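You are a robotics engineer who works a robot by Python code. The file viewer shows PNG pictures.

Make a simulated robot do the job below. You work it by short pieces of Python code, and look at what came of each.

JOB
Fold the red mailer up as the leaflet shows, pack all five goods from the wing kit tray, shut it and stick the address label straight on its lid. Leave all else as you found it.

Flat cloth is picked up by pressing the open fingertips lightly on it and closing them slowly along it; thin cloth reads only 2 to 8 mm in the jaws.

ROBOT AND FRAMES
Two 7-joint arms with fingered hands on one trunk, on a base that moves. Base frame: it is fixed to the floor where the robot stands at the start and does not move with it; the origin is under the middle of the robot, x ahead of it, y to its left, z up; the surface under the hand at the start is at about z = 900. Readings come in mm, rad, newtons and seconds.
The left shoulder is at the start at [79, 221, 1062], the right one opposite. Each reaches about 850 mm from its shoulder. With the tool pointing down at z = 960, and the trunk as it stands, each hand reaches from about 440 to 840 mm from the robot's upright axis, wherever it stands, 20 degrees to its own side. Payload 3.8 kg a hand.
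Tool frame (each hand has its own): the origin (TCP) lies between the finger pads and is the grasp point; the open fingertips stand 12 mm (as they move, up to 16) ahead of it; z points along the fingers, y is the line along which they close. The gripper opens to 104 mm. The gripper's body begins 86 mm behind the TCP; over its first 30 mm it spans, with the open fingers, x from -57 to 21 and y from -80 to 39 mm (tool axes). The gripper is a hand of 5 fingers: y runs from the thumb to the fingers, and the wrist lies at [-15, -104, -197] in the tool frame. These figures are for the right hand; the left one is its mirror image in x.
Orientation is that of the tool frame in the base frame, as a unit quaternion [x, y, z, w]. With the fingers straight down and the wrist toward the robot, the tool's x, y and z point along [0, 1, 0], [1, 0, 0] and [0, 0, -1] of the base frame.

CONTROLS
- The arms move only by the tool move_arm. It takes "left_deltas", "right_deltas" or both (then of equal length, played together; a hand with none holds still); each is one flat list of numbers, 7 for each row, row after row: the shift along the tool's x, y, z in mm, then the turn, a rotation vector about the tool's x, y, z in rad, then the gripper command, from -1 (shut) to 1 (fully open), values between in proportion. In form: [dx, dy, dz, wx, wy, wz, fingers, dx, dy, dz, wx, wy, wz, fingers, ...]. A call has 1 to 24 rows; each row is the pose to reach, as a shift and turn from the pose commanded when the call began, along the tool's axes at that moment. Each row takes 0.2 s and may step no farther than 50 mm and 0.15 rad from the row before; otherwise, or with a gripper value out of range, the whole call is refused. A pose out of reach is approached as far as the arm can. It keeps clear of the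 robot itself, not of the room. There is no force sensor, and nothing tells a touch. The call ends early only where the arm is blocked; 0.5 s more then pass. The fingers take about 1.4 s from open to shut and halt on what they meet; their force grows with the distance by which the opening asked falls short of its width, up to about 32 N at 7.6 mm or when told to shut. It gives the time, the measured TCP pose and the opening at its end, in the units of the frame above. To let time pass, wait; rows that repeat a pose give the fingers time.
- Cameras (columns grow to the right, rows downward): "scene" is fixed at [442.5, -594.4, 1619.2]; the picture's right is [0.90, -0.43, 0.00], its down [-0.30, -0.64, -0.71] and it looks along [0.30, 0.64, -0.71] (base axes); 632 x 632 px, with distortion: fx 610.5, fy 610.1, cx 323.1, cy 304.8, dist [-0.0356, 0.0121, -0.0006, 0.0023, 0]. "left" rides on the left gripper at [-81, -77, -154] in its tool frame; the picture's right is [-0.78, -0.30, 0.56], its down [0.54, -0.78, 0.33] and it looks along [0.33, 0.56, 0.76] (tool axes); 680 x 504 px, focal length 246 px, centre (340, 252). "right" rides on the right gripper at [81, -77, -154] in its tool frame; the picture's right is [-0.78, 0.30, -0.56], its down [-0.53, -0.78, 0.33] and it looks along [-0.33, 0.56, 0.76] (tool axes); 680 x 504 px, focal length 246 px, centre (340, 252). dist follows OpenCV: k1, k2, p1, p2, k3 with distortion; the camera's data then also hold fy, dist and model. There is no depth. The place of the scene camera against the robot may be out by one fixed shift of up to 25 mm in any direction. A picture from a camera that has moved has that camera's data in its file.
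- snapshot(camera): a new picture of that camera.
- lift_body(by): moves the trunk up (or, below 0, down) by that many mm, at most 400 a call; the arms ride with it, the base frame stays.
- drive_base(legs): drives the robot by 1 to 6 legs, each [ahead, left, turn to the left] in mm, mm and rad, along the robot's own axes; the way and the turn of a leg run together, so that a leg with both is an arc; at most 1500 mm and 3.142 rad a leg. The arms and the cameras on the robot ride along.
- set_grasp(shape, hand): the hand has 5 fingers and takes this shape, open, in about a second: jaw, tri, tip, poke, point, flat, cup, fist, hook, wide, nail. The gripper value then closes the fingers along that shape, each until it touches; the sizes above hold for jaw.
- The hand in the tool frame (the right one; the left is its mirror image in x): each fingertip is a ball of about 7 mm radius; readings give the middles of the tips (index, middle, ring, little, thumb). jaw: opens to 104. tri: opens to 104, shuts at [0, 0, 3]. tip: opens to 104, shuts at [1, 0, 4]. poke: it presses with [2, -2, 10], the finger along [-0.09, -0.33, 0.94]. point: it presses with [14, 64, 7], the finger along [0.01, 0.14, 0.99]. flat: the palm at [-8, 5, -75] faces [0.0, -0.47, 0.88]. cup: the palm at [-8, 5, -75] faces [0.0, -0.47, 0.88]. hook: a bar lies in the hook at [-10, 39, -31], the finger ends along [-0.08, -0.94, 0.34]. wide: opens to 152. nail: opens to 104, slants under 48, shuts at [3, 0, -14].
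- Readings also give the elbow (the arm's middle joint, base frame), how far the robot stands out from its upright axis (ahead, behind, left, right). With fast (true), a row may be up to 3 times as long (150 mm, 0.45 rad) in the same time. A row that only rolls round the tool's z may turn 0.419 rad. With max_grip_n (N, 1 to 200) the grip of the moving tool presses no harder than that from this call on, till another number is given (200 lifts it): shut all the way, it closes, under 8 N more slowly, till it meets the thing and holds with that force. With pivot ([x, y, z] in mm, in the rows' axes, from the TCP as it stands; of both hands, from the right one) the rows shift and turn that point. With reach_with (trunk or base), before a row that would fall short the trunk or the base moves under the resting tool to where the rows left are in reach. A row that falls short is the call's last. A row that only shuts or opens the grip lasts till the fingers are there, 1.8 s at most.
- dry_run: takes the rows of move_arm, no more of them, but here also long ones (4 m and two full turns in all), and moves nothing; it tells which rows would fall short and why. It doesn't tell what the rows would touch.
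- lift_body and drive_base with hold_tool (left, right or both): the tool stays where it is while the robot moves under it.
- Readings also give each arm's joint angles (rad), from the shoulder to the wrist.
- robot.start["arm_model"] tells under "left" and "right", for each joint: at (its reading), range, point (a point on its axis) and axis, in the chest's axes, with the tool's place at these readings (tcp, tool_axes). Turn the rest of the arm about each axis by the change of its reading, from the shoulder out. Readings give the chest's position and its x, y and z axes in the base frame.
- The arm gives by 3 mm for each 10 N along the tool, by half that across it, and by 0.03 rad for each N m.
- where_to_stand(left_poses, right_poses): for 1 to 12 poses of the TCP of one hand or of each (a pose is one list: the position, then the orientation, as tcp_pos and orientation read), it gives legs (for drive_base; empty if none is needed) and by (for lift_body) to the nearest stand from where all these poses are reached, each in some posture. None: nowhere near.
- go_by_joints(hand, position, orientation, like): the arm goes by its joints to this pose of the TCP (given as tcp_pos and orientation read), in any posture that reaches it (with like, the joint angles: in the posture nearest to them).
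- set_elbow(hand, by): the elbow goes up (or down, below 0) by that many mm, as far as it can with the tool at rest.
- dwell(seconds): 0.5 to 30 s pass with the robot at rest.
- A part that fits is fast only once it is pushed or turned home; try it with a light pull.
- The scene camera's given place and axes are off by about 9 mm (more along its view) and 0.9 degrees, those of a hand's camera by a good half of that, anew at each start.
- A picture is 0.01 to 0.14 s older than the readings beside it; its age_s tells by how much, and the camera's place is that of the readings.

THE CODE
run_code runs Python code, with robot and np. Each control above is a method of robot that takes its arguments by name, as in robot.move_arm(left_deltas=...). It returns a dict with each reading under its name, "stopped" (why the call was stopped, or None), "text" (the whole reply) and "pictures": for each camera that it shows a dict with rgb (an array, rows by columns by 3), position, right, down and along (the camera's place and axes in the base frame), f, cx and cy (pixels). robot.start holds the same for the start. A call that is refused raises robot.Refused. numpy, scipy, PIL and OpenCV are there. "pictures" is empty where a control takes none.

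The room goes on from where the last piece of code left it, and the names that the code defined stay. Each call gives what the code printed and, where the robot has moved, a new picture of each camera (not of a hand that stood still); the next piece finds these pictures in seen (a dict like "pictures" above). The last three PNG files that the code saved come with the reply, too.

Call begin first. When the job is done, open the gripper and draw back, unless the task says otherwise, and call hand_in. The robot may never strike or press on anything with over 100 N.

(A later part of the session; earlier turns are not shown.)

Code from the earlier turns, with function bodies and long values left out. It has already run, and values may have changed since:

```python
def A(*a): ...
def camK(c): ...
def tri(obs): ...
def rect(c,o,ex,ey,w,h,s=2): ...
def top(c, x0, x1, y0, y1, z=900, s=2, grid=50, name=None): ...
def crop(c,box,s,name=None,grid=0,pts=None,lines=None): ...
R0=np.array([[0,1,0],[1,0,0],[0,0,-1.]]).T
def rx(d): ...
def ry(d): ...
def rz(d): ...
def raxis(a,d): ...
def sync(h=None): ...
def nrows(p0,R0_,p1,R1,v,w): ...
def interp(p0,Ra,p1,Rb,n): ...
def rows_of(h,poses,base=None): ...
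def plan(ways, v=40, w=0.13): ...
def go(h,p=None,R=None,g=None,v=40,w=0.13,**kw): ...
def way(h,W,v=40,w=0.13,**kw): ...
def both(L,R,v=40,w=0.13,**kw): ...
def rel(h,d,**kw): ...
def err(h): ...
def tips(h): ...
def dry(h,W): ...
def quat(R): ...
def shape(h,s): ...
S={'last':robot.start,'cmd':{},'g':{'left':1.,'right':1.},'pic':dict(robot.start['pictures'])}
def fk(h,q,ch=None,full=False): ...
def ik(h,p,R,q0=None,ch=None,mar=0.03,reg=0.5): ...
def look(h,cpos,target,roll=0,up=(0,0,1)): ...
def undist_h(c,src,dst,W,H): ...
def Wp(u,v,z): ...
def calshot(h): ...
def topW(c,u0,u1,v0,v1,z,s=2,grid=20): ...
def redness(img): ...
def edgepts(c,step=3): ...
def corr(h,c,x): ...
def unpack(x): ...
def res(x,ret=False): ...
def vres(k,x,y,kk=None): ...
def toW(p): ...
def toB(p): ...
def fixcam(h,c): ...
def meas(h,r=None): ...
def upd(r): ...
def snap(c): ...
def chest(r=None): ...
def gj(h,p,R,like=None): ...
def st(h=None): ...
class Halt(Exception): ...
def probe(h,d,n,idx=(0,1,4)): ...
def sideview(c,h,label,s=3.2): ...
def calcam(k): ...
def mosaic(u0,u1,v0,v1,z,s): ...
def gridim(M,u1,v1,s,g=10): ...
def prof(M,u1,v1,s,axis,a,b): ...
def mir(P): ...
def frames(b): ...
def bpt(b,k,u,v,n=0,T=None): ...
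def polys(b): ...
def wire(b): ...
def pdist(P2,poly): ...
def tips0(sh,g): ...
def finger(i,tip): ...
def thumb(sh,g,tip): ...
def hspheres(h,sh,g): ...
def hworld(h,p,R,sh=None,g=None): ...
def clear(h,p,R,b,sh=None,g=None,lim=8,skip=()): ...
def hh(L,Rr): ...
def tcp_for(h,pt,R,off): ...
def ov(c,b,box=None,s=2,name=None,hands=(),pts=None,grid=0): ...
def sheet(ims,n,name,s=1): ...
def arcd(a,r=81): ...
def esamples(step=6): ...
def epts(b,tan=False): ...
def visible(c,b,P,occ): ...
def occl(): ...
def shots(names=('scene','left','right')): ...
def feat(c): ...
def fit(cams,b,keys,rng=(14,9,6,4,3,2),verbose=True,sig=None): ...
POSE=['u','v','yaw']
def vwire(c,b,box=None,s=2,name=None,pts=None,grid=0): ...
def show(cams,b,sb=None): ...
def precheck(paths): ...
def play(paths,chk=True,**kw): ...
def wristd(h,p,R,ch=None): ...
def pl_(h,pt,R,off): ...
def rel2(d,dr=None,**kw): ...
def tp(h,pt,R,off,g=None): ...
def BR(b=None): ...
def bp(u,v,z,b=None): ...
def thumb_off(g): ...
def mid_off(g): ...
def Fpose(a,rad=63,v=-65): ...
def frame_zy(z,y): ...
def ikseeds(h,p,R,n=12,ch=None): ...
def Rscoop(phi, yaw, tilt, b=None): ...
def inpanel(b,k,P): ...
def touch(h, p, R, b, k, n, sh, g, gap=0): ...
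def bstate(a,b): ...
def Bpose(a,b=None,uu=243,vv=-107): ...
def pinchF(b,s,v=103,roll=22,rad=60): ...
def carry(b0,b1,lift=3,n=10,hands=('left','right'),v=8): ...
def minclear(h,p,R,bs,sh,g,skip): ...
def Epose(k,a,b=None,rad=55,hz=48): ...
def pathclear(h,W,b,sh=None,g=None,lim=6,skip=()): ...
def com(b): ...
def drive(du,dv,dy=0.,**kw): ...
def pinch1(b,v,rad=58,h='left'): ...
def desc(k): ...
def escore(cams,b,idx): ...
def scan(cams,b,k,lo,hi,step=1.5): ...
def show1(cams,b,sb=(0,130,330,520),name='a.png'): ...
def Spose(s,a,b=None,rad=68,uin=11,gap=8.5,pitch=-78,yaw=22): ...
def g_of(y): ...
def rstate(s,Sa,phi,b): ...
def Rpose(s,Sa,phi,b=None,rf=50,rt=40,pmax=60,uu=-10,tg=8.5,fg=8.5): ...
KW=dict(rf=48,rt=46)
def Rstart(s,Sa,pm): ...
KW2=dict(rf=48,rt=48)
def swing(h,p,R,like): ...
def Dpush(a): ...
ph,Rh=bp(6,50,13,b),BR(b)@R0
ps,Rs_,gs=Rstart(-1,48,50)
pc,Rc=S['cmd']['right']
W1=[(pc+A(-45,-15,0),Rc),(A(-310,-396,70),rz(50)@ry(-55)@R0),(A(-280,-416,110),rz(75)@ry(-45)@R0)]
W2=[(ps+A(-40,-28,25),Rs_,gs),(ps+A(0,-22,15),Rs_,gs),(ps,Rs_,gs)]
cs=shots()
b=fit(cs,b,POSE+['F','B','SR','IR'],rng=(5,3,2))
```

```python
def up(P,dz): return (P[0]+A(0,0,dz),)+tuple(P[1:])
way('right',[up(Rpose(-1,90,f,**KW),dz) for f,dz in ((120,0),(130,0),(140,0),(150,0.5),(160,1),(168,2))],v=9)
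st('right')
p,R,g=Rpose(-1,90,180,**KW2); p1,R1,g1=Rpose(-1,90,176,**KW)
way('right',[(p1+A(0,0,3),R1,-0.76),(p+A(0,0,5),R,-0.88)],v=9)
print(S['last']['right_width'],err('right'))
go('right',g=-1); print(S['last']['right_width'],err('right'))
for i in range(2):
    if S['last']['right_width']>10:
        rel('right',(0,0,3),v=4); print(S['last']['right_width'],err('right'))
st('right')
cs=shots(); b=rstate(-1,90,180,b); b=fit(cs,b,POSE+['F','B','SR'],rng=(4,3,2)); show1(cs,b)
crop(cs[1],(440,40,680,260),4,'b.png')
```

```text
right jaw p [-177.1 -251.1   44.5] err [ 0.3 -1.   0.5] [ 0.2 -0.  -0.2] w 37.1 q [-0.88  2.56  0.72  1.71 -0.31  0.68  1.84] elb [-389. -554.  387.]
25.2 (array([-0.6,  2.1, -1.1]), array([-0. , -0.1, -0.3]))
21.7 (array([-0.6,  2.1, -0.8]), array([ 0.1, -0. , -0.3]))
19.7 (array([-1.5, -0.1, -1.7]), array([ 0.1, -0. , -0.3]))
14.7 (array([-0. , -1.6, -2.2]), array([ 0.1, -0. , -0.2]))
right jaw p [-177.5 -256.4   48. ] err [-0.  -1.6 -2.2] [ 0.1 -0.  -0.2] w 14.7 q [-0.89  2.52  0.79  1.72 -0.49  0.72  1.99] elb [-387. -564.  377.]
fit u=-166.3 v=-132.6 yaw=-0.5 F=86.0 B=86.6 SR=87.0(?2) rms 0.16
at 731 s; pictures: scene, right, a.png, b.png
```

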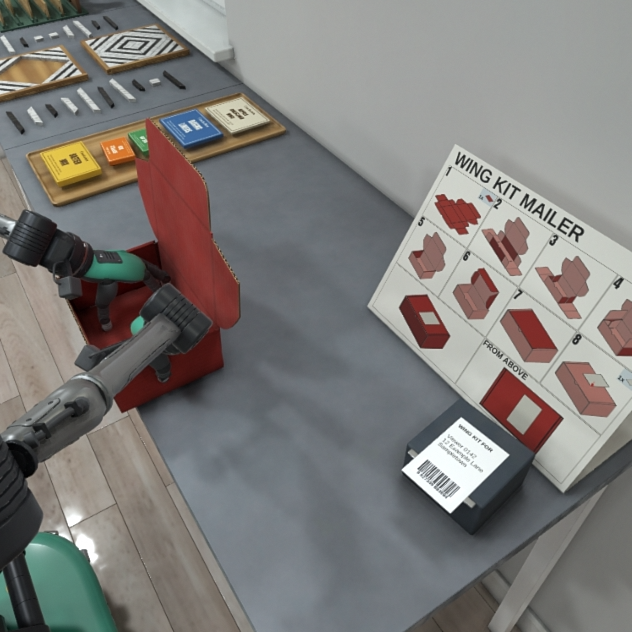

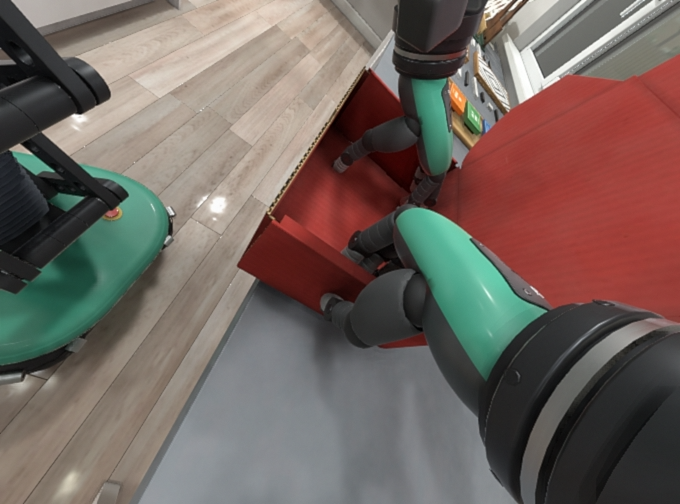

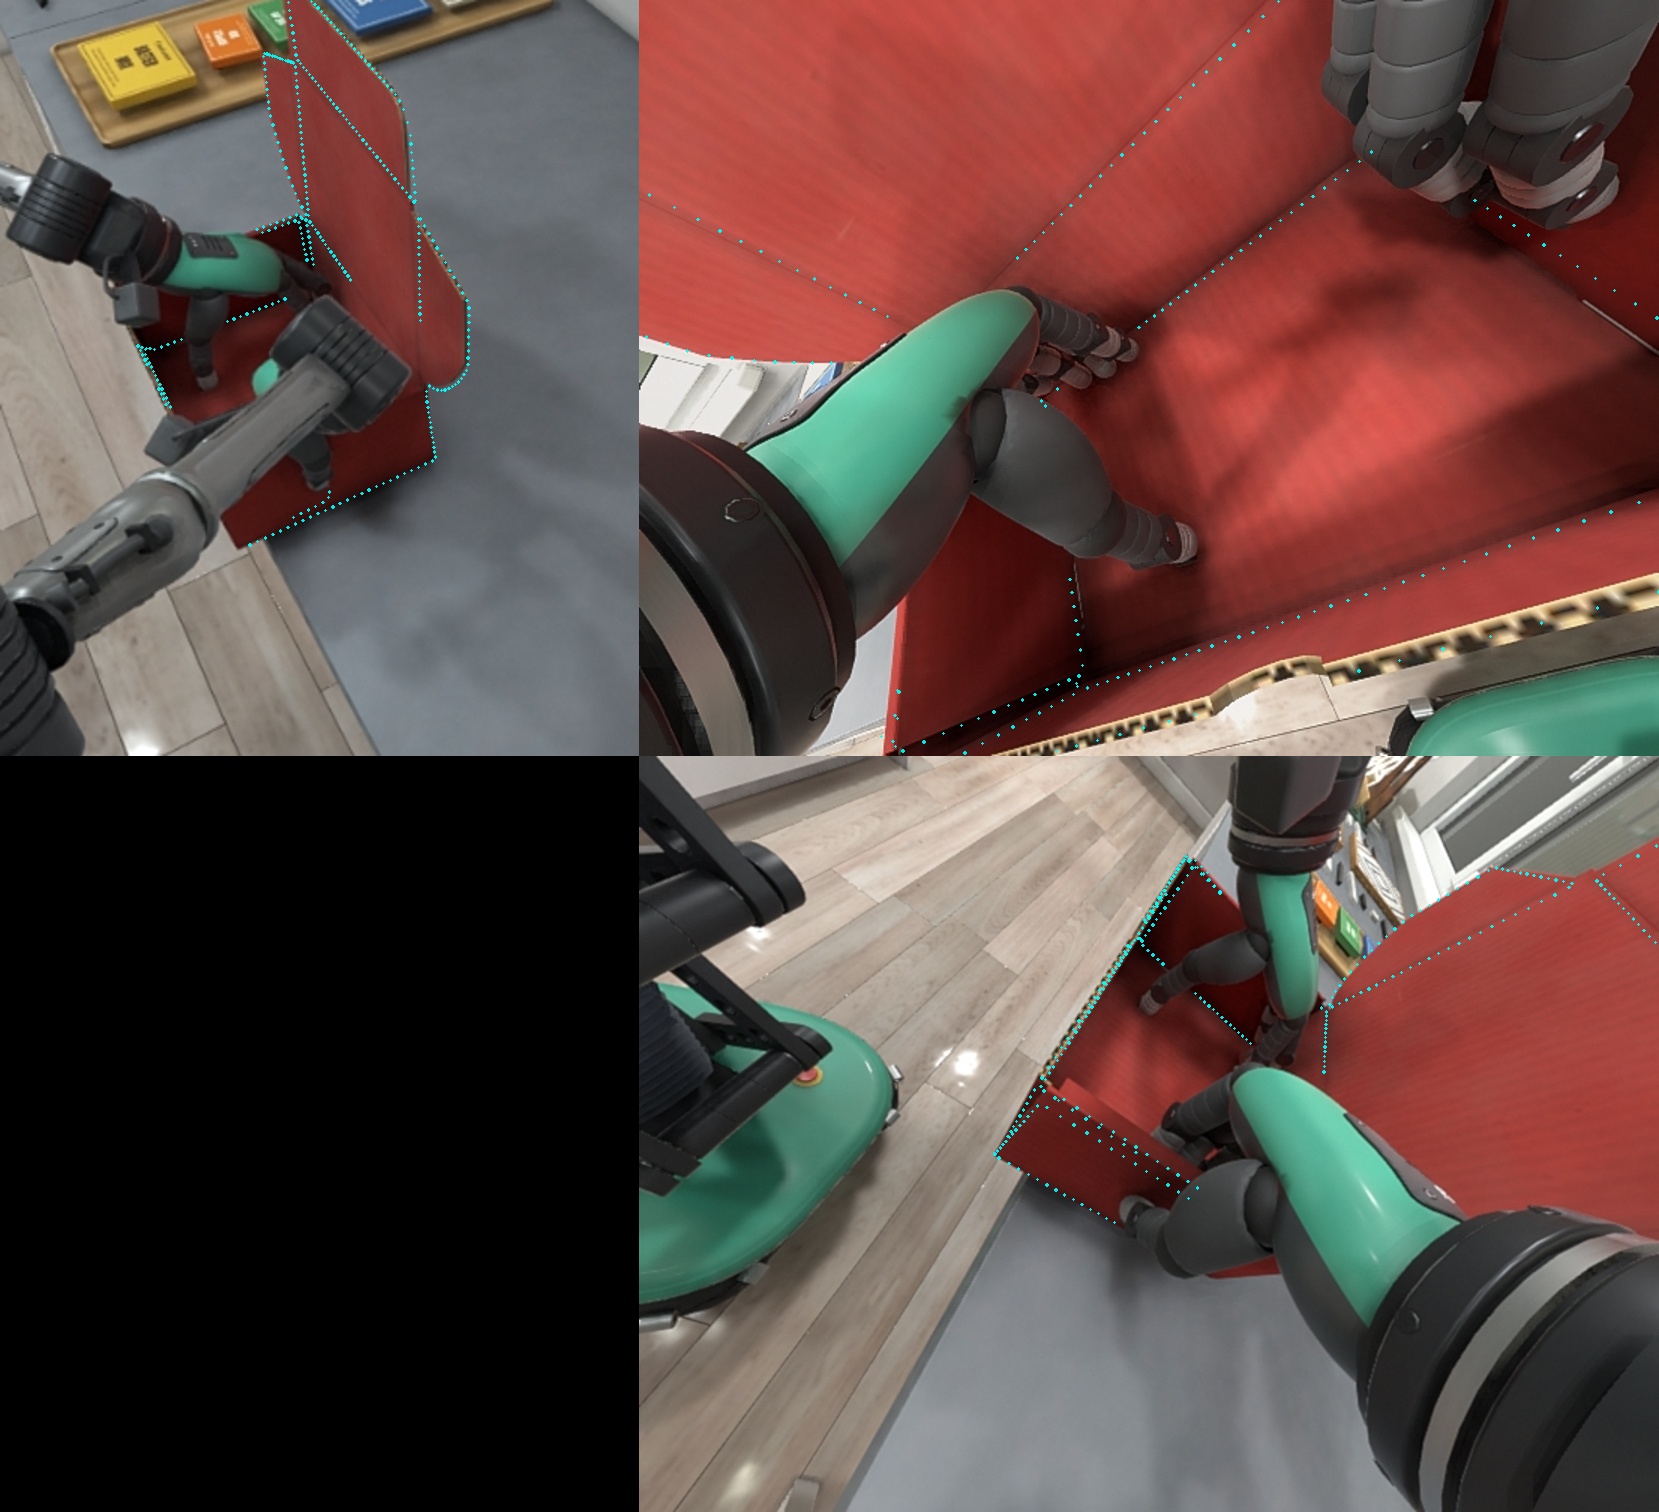

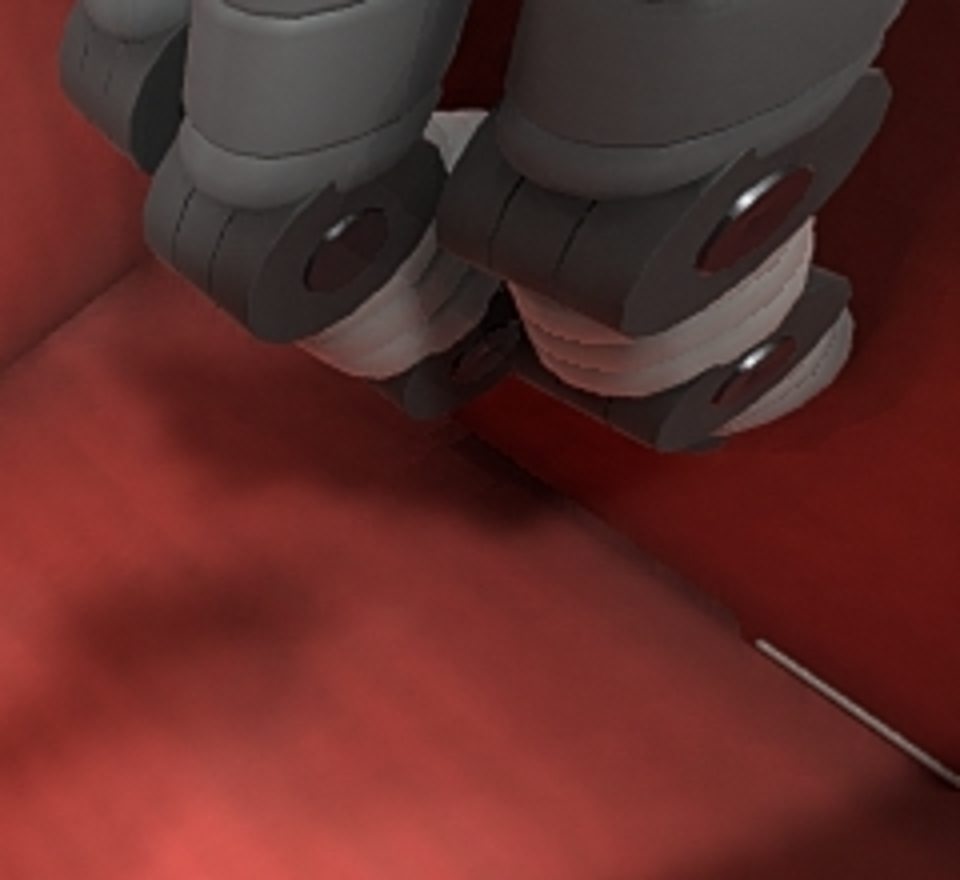

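```python
print(S['last']['right_fingertips'])
for d in [(0,-1.5,2),(0,0,-4),(0,0,-3),(0,0,4),(0,0,3)]:
    rel('right',d,v=4); print(d,S['last']['right_width'],err('right'),S['last']['right_fingertips'][1],S['last']['right_fingertips'][4])
    if S['last']['right_width']<10: break
cs=shots(); b=fit(cs,b,POSE+['F','B','SR'],rng=(4,3,2))
crop(cs[1],(440,40,680,260),4,'b.png')
```

```text
[[6.0, 14.4, 4.5], [-10.9, 16.7, 4.1], [-28.4, 15.5, -1.4], [-41.7, 13.9, -12.5], [1.6, -9.9, 1.2]]
(0, -1.5, 2) 8.3 (array([ 0.2,  0.5, -3. ]), array([ 0.1, -0.2, -0.5])) [-11.0, 11.0, 3.1] [4.3, -7.5, 1.0]
fit u=-166.6 v=-131.0 yaw=-0.9 F=86.4 B=87.0 SR=87.3 rms 0.15
at 732 s; pictures: scene, right, b.png
```

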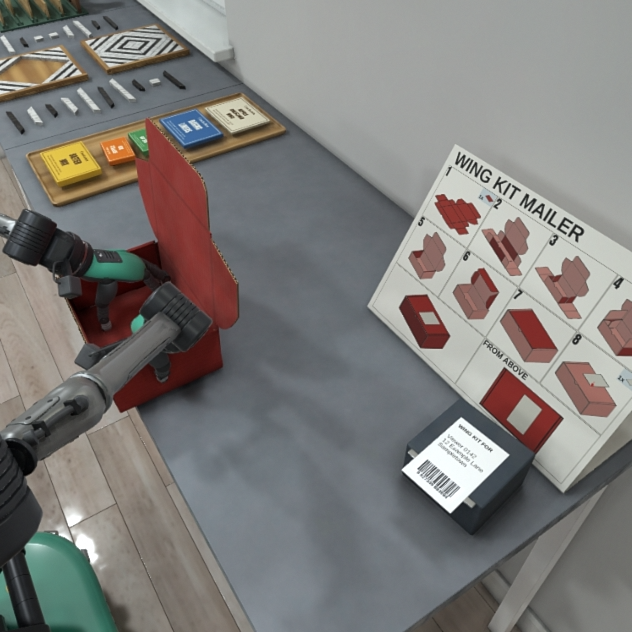

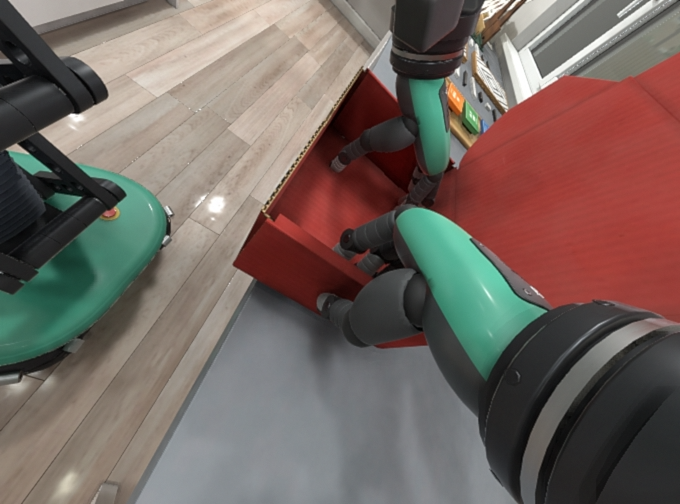

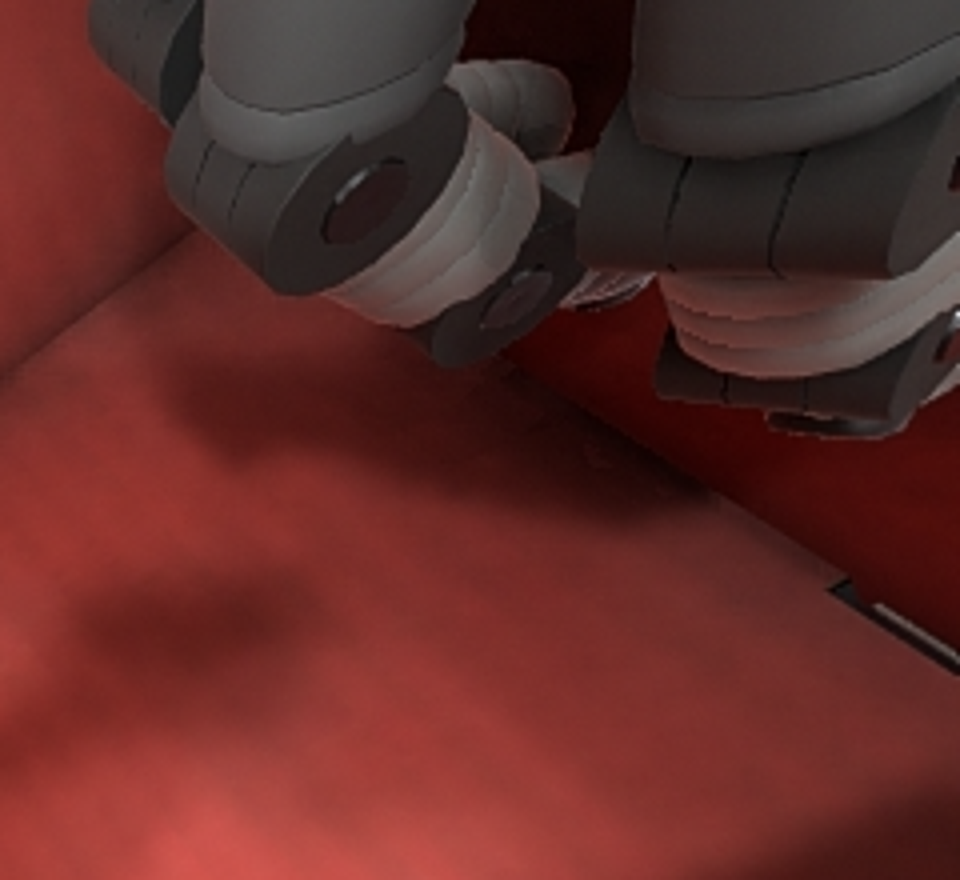

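```python
for dz in (-4,-4,-3):
    rel('right',(0,0,dz),v=4); print(S['last']['right_width'],err('right'))
go('right',g=-0.6); print(S['last']['right_width'],err('right'),S['last']['right_fingertips'])
go('right',g=-0.2); rel('right',(0,0,80),v=15); st('right')
cs=shots(); b=fit(cs,b,POSE+['F','B','SR','lid'],rng=(4,3,2)); show1(cs,b)
crop(cs[1],(440,40,680,260),4,'b.png')
```

```text
7.8 (array([-1.4, -0.3, -0.2]), array([ 0.1, -0.2,  0.2]))
7.7 (array([ 0.1, -1.2,  0.2]), array([ 0.2, -0.2,  0. ]))
8.0 (array([-0.7, -1. ,  2.4]), array([ 0.2, -0.2,  0. ]))
21.4 (array([-0. ,  0.2, -0.4]), array([ 0.1, -0.1,  0. ])) [[5.2, 17.2, 4.8], [-11.5, 17.3, 4.2], [-28.5, 16.6, -0.2], [-42.5, 20.1, -11.7], [0.4, -19.0, 2.7]]
right jaw p [-178.6 -258.   121.3] err [-1.2 -1.7  0.1] [ 0.1 -0.2  0. ] w 41.3 q [-0.8   2.48  0.88  1.7  -0.52  0.87  2.09] elb [-407. -571.  397.]
fit u=-166.7 v=-132.7 yaw=-0.9 F=86.6 B=86.1 SR=89.1 lid=-2.3 rms 0.17
at 738 s; pictures: scene, right, a.png, b.png
```

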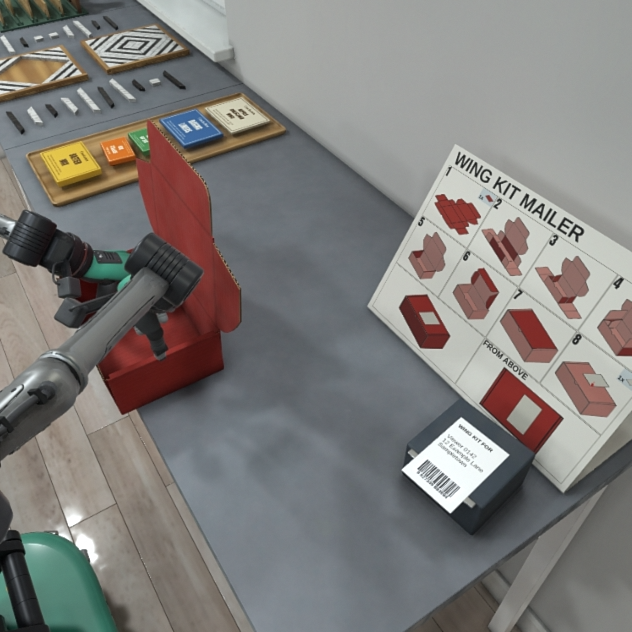

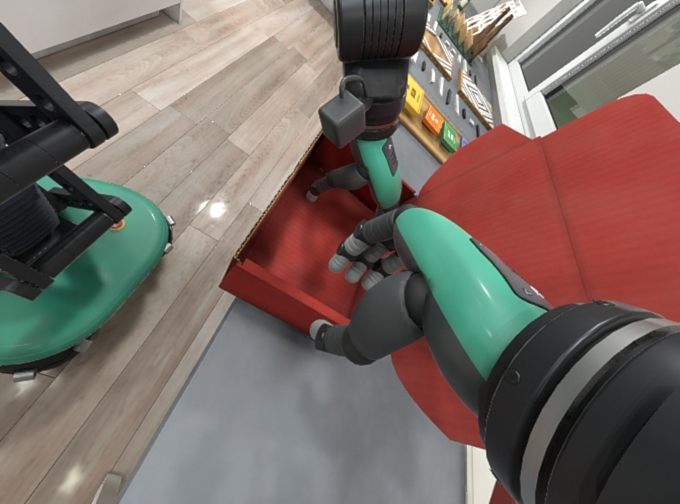

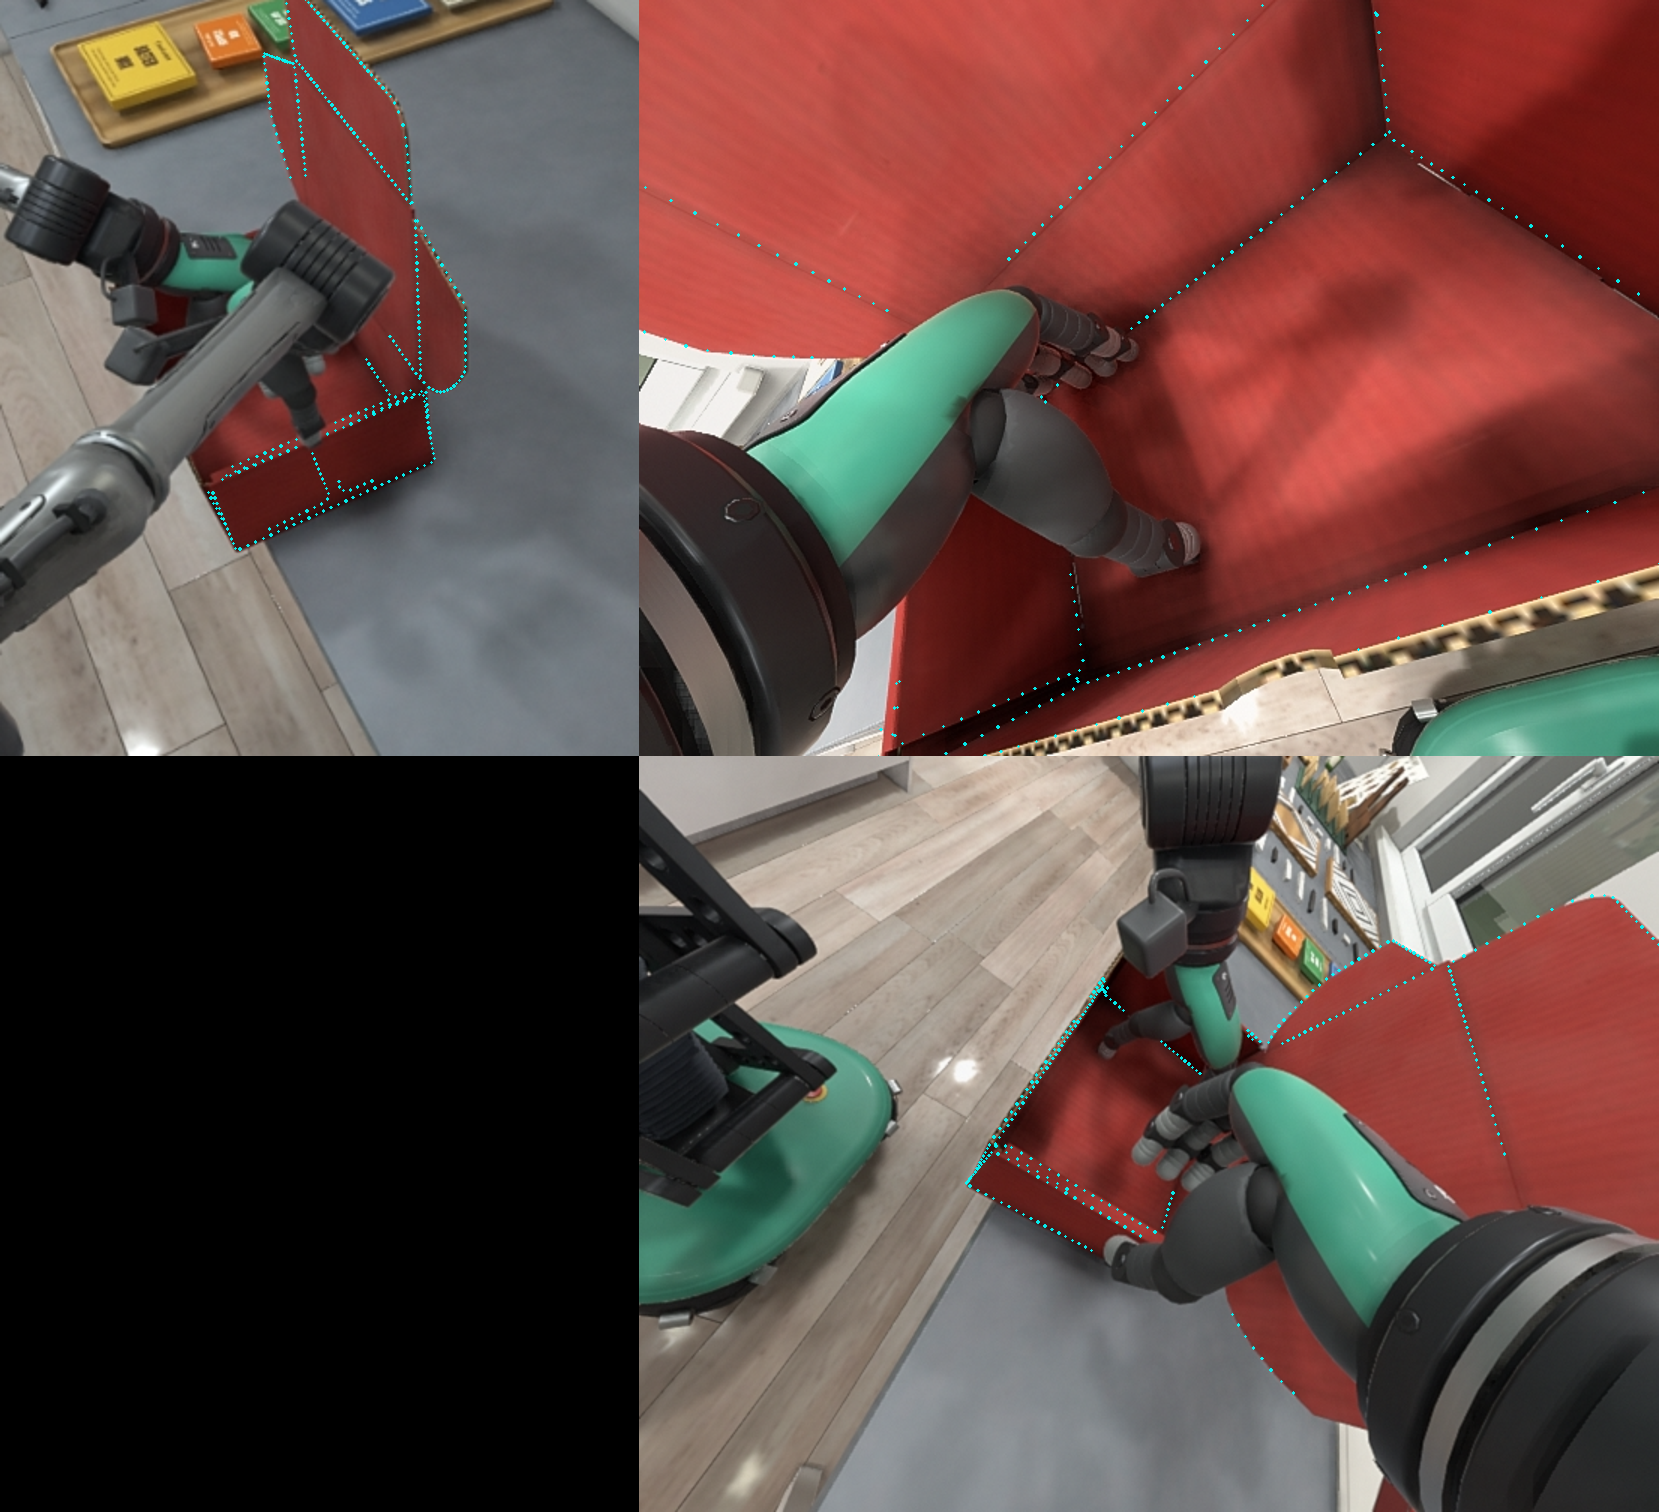

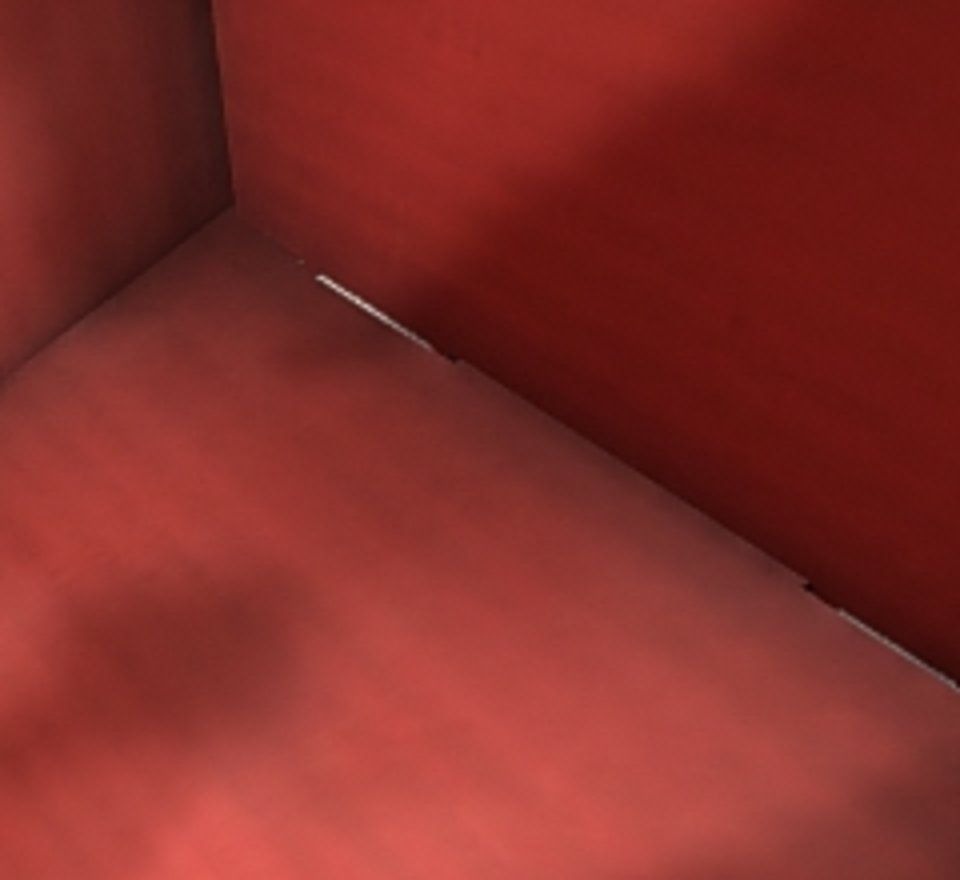

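```python
BX=dict(b)
Wr=[(A(-200,-330,170),S['cmd']['right'][1]),(A(-220,-420,200),rz(60)@R0)]
print(pathclear('right',Wr,b,lim=20)); way('right',Wr); st('right')
rel('left',(0,0,14),v=5); way('left',[(S['cmd']['left'][0]+A(-6,0,40),),(S['cmd']['left'][0]+A(-25,0,130),)],v=25)
drive(-40,40)
shape('left','tri')
cs=shots(); b=fit(cs,b,POSE+['F','B','lid'],rng=(5,3,2)); BX=dict(b)
p,R=pinch1(b,35); pa=p-R[:,2]*70
print(wristd('left',p,R),pathclear('left',[(pa+A(0,0,20),R,-0.3),(p,R,-0.3)],b,lim=10))
b1=dict(b,u=-115,v=30,yaw=0); p1,R1=pinch1(b1,35); print(p1,wristd('left',p1,R1)); r=dry('left',[(pa,R),(p,R),((p+p1)/2,R),(p1,R1)])
```

```text
{}
right jaw p [-221.3 -418.5  201. ] err [-1.3  1.5  1. ] [ 0.3  0.  -0.2] w 41.6 q [-0.21  1.96  0.56  1.97 -0.83  1.04  2.59] elb [-547. -673.  369.]
chest [-690. -150.  267.] hd 0.1
fit u=-167.2 v=-133.0 yaw=-0.9 F=86.0 B=86.0 lid=-2.2 rms 0.17
324 {}
[-196.914   65.      63.596] 338
every row is in reach
left fingertips at the last pose, as now bent (base frame): [[471.0, 318.0, 966.0], [469.0, 336.0, 965.0], [398.0, 343.0, 1018.0], [394.0, 353.0, 1023.0], [352.0, 312.0, 958.0]]
at 748 s; pictures: scene, right, left
```

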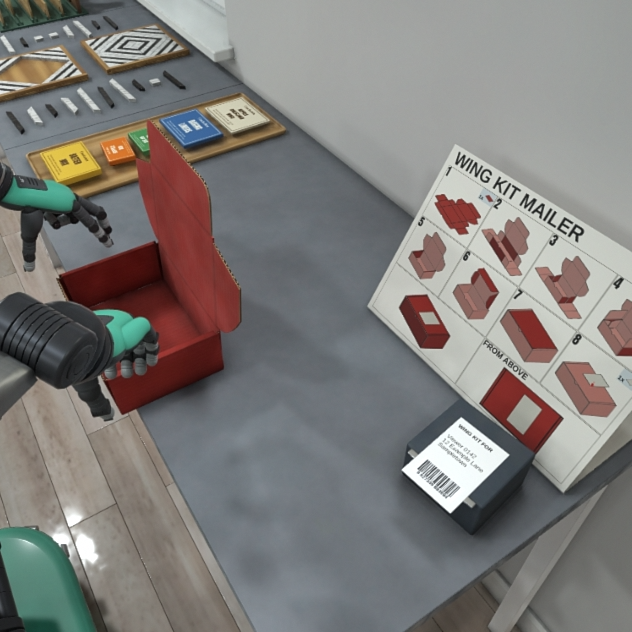

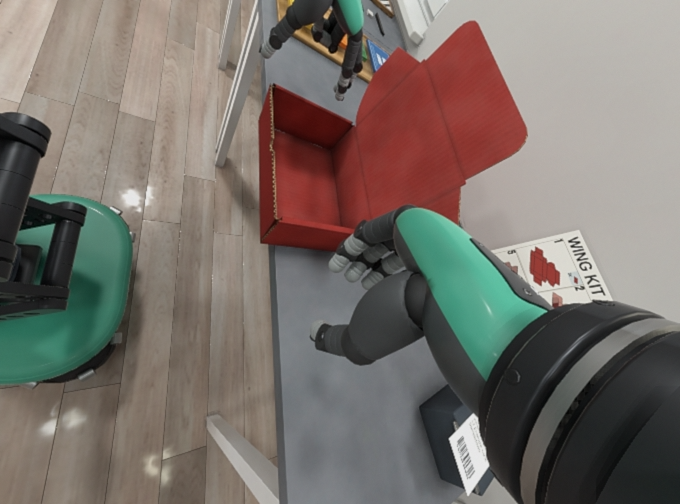

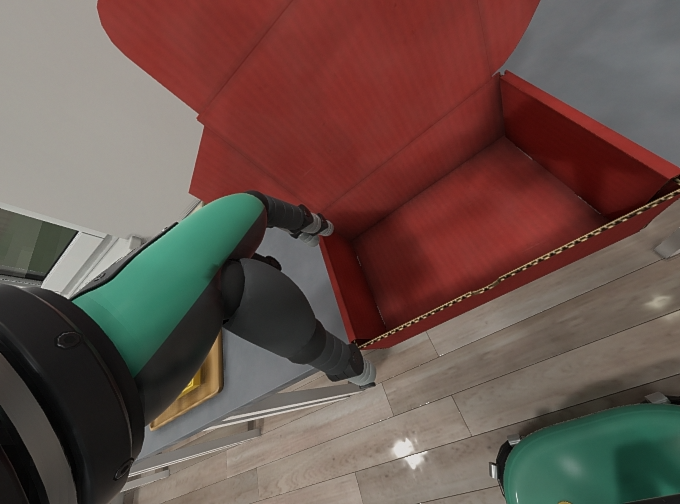

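```python
way('left',[(pa+A(0,0,20),R,-0.3),(pa,R,-0.3)]); go('left',p,R,-0.3,v=20)
go('left',g=-1); st('left')
carry(b,b1,lift=1,hands=('left',),v=12,n=16)
go('left',g=-0.3); way('left',[(S['cmd']['left'][0]+A(-5,0,80),)],v=25)
cs=shots(); b=fit(cs,b1,POSE+['F','B','lid','DR','DL','T']); BX=dict(b); show1(cs,b,(0,60,330,450))
pf,Rf=A(-240,-420,220),rz(40)@R0
qb=swing('right',pf,Rf,[1.2,0.8,-0.9,2.0,1.0,-1.4,0.3])
```

```text
left tri p [-249.7  -95.7   65.9] err [-1.1  1.   2.3] [-0.   0.1 -0.1] w 0.8 q [ 1.33  0.7  -1.25  2.26  0.68 -1.68  1.34] elb [-424.  238.  185.]
fit u=-117.6 v=22.3 yaw=-5.1 F=86.6 B=87.4 lid=-4.0(?1) DR=-3.0 DL=8.4(?10) T=1.3 rms 0.18
target q [ 1.15  1.22 -0.47  1.96  1.65 -1.53 -0.03] 0.0
0.0 [-258. -379.  201.] elb [-586. -635.  374.] wr [-298. -477.  398.]
0.17 [-204. -353.  309.] elb [-614. -649.  348.] wr [-317. -520.  406.]
0.33 [-154. -412.  413.] elb [-628. -658.  315.] wr [-330. -549.  405.]
0.5 [-120. -507.  429.] elb [-625. -662.  281.] wr [-335. -561.  400.]
0.67 [-111. -545.  356.] elb [-607. -660.  252.] wr [-330. -557.  397.]
0.83 [-148. -495.  265.] elb [-578. -653.  233.] wr [-320. -535.  402.]
1.0 [-240. -420.  220.] elb [-541. -640.  229.] wr [-310. -499.  417.]
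at 759 s; pictures: scene, left, a.png
```

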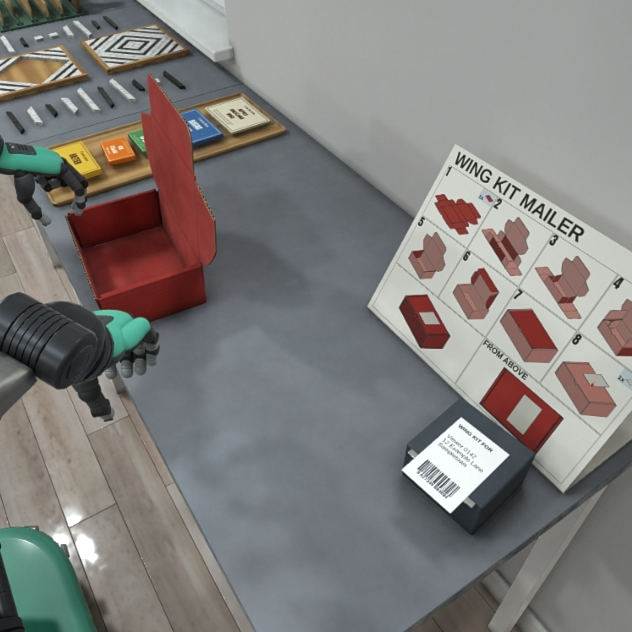

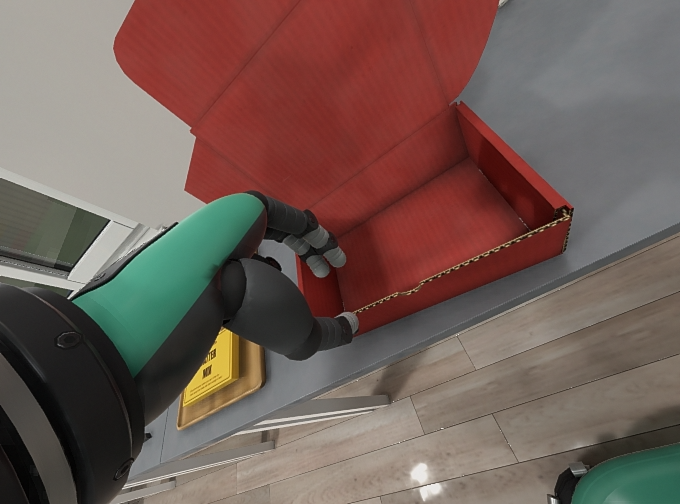

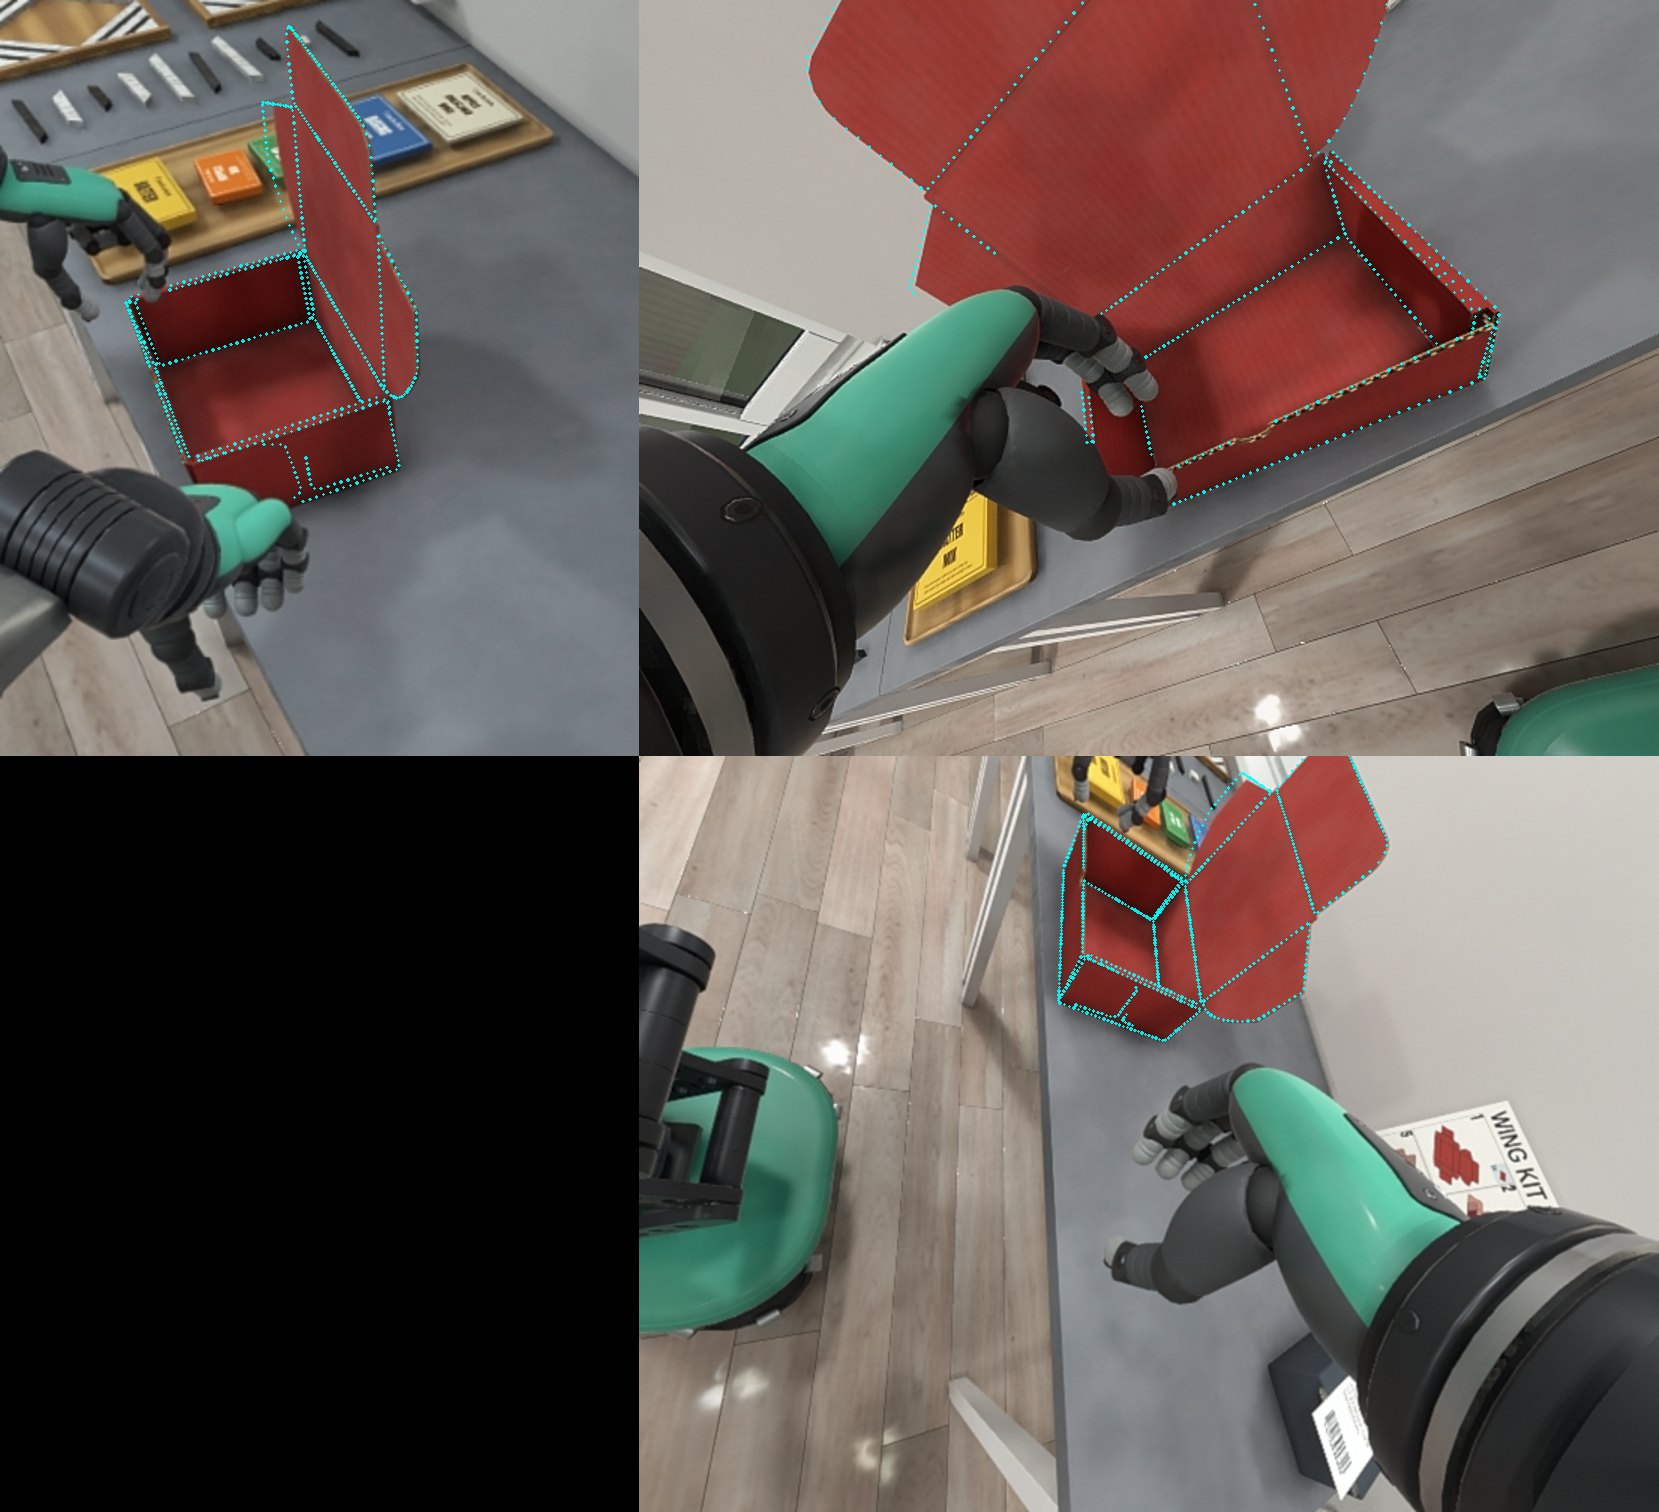

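```python
b['DL']=0; BX=dict(b)
try: gj('right',pf,Rf,like=qb)
except robot.Refused as e: print('refused',e)
st('right')
print(S['last']['stands out'] if 'stands out' in S['last'] else [ (k,v) for k,v in S['last'].items() if 'stand' in k or 'trunk' in k or 'robot' in k])
```

```text
right jaw p [-239.4 -419.7  220.4] err [0.6 0.3 0.4] [ 0.1 -0.1  0.1] w 41.6 q [ 1.12  1.2  -0.42  1.96  1.63 -1.56 -0.03] elb [-537. -636.  222.]
[553.0, 378.0, 553.0, 565.0]
at 764 s; pictures: scene, right
```

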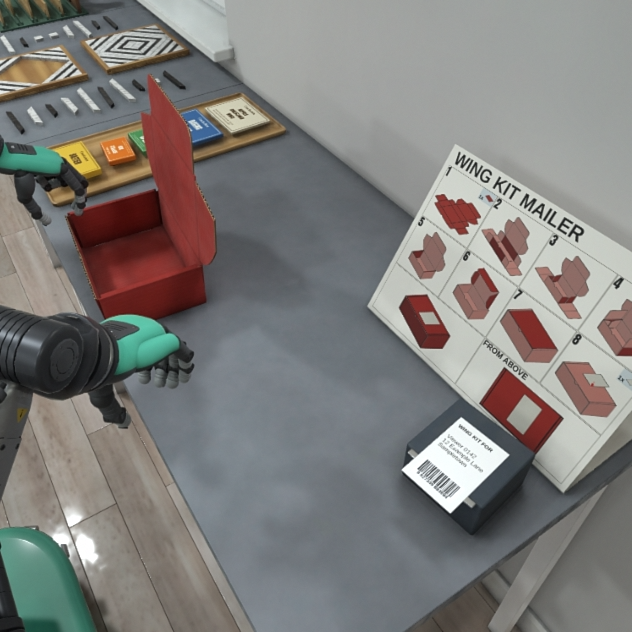

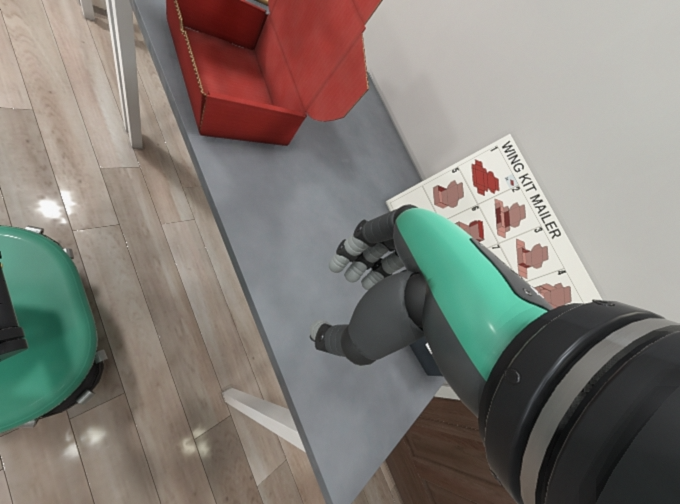

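```python
go('right',A(-270,-430,220),rz(20)@R0)
shape('left','jaw')
go('left',A(-200,70,170),R0)
drive(0,370); drive(80,0)
st()
GC=[]
for u,v in [(-130,520),(20,520)]:
    p=A(u,v,150); print(wristd('left',p,R0)); go('left',p,R0); GC.append(snap('left'))
GC.append(snap('scene'))
for c,n in zip(GC,'abc'): top(c,-220,400,280,600,z=25,s=2.4,name=n+'.png')
```

```text
chest [-688.  233.  268.] hd -0.2
chest [-609.  232.  267.] hd -0.2
left jaw p [-120.5  448.1  171.7] err [0. 0. 0.] [0. 0. 0.] w 98.5 q [ 1.48  1.11 -1.    2.11  1.16 -1.55  0.89] elb [-419.  700.  245.]
right jaw p [-189.6  -51.8  218.7] err [0. 0. 0.] [0. 0. 0.] w 41.6 q [ 1.04  1.4  -0.36  2.17  1.57 -1.49  0.37] elb [-508. -277.  248.]
355
500
at 774 s; pictures: scene, right, left, a.png, b.png, c.png
```

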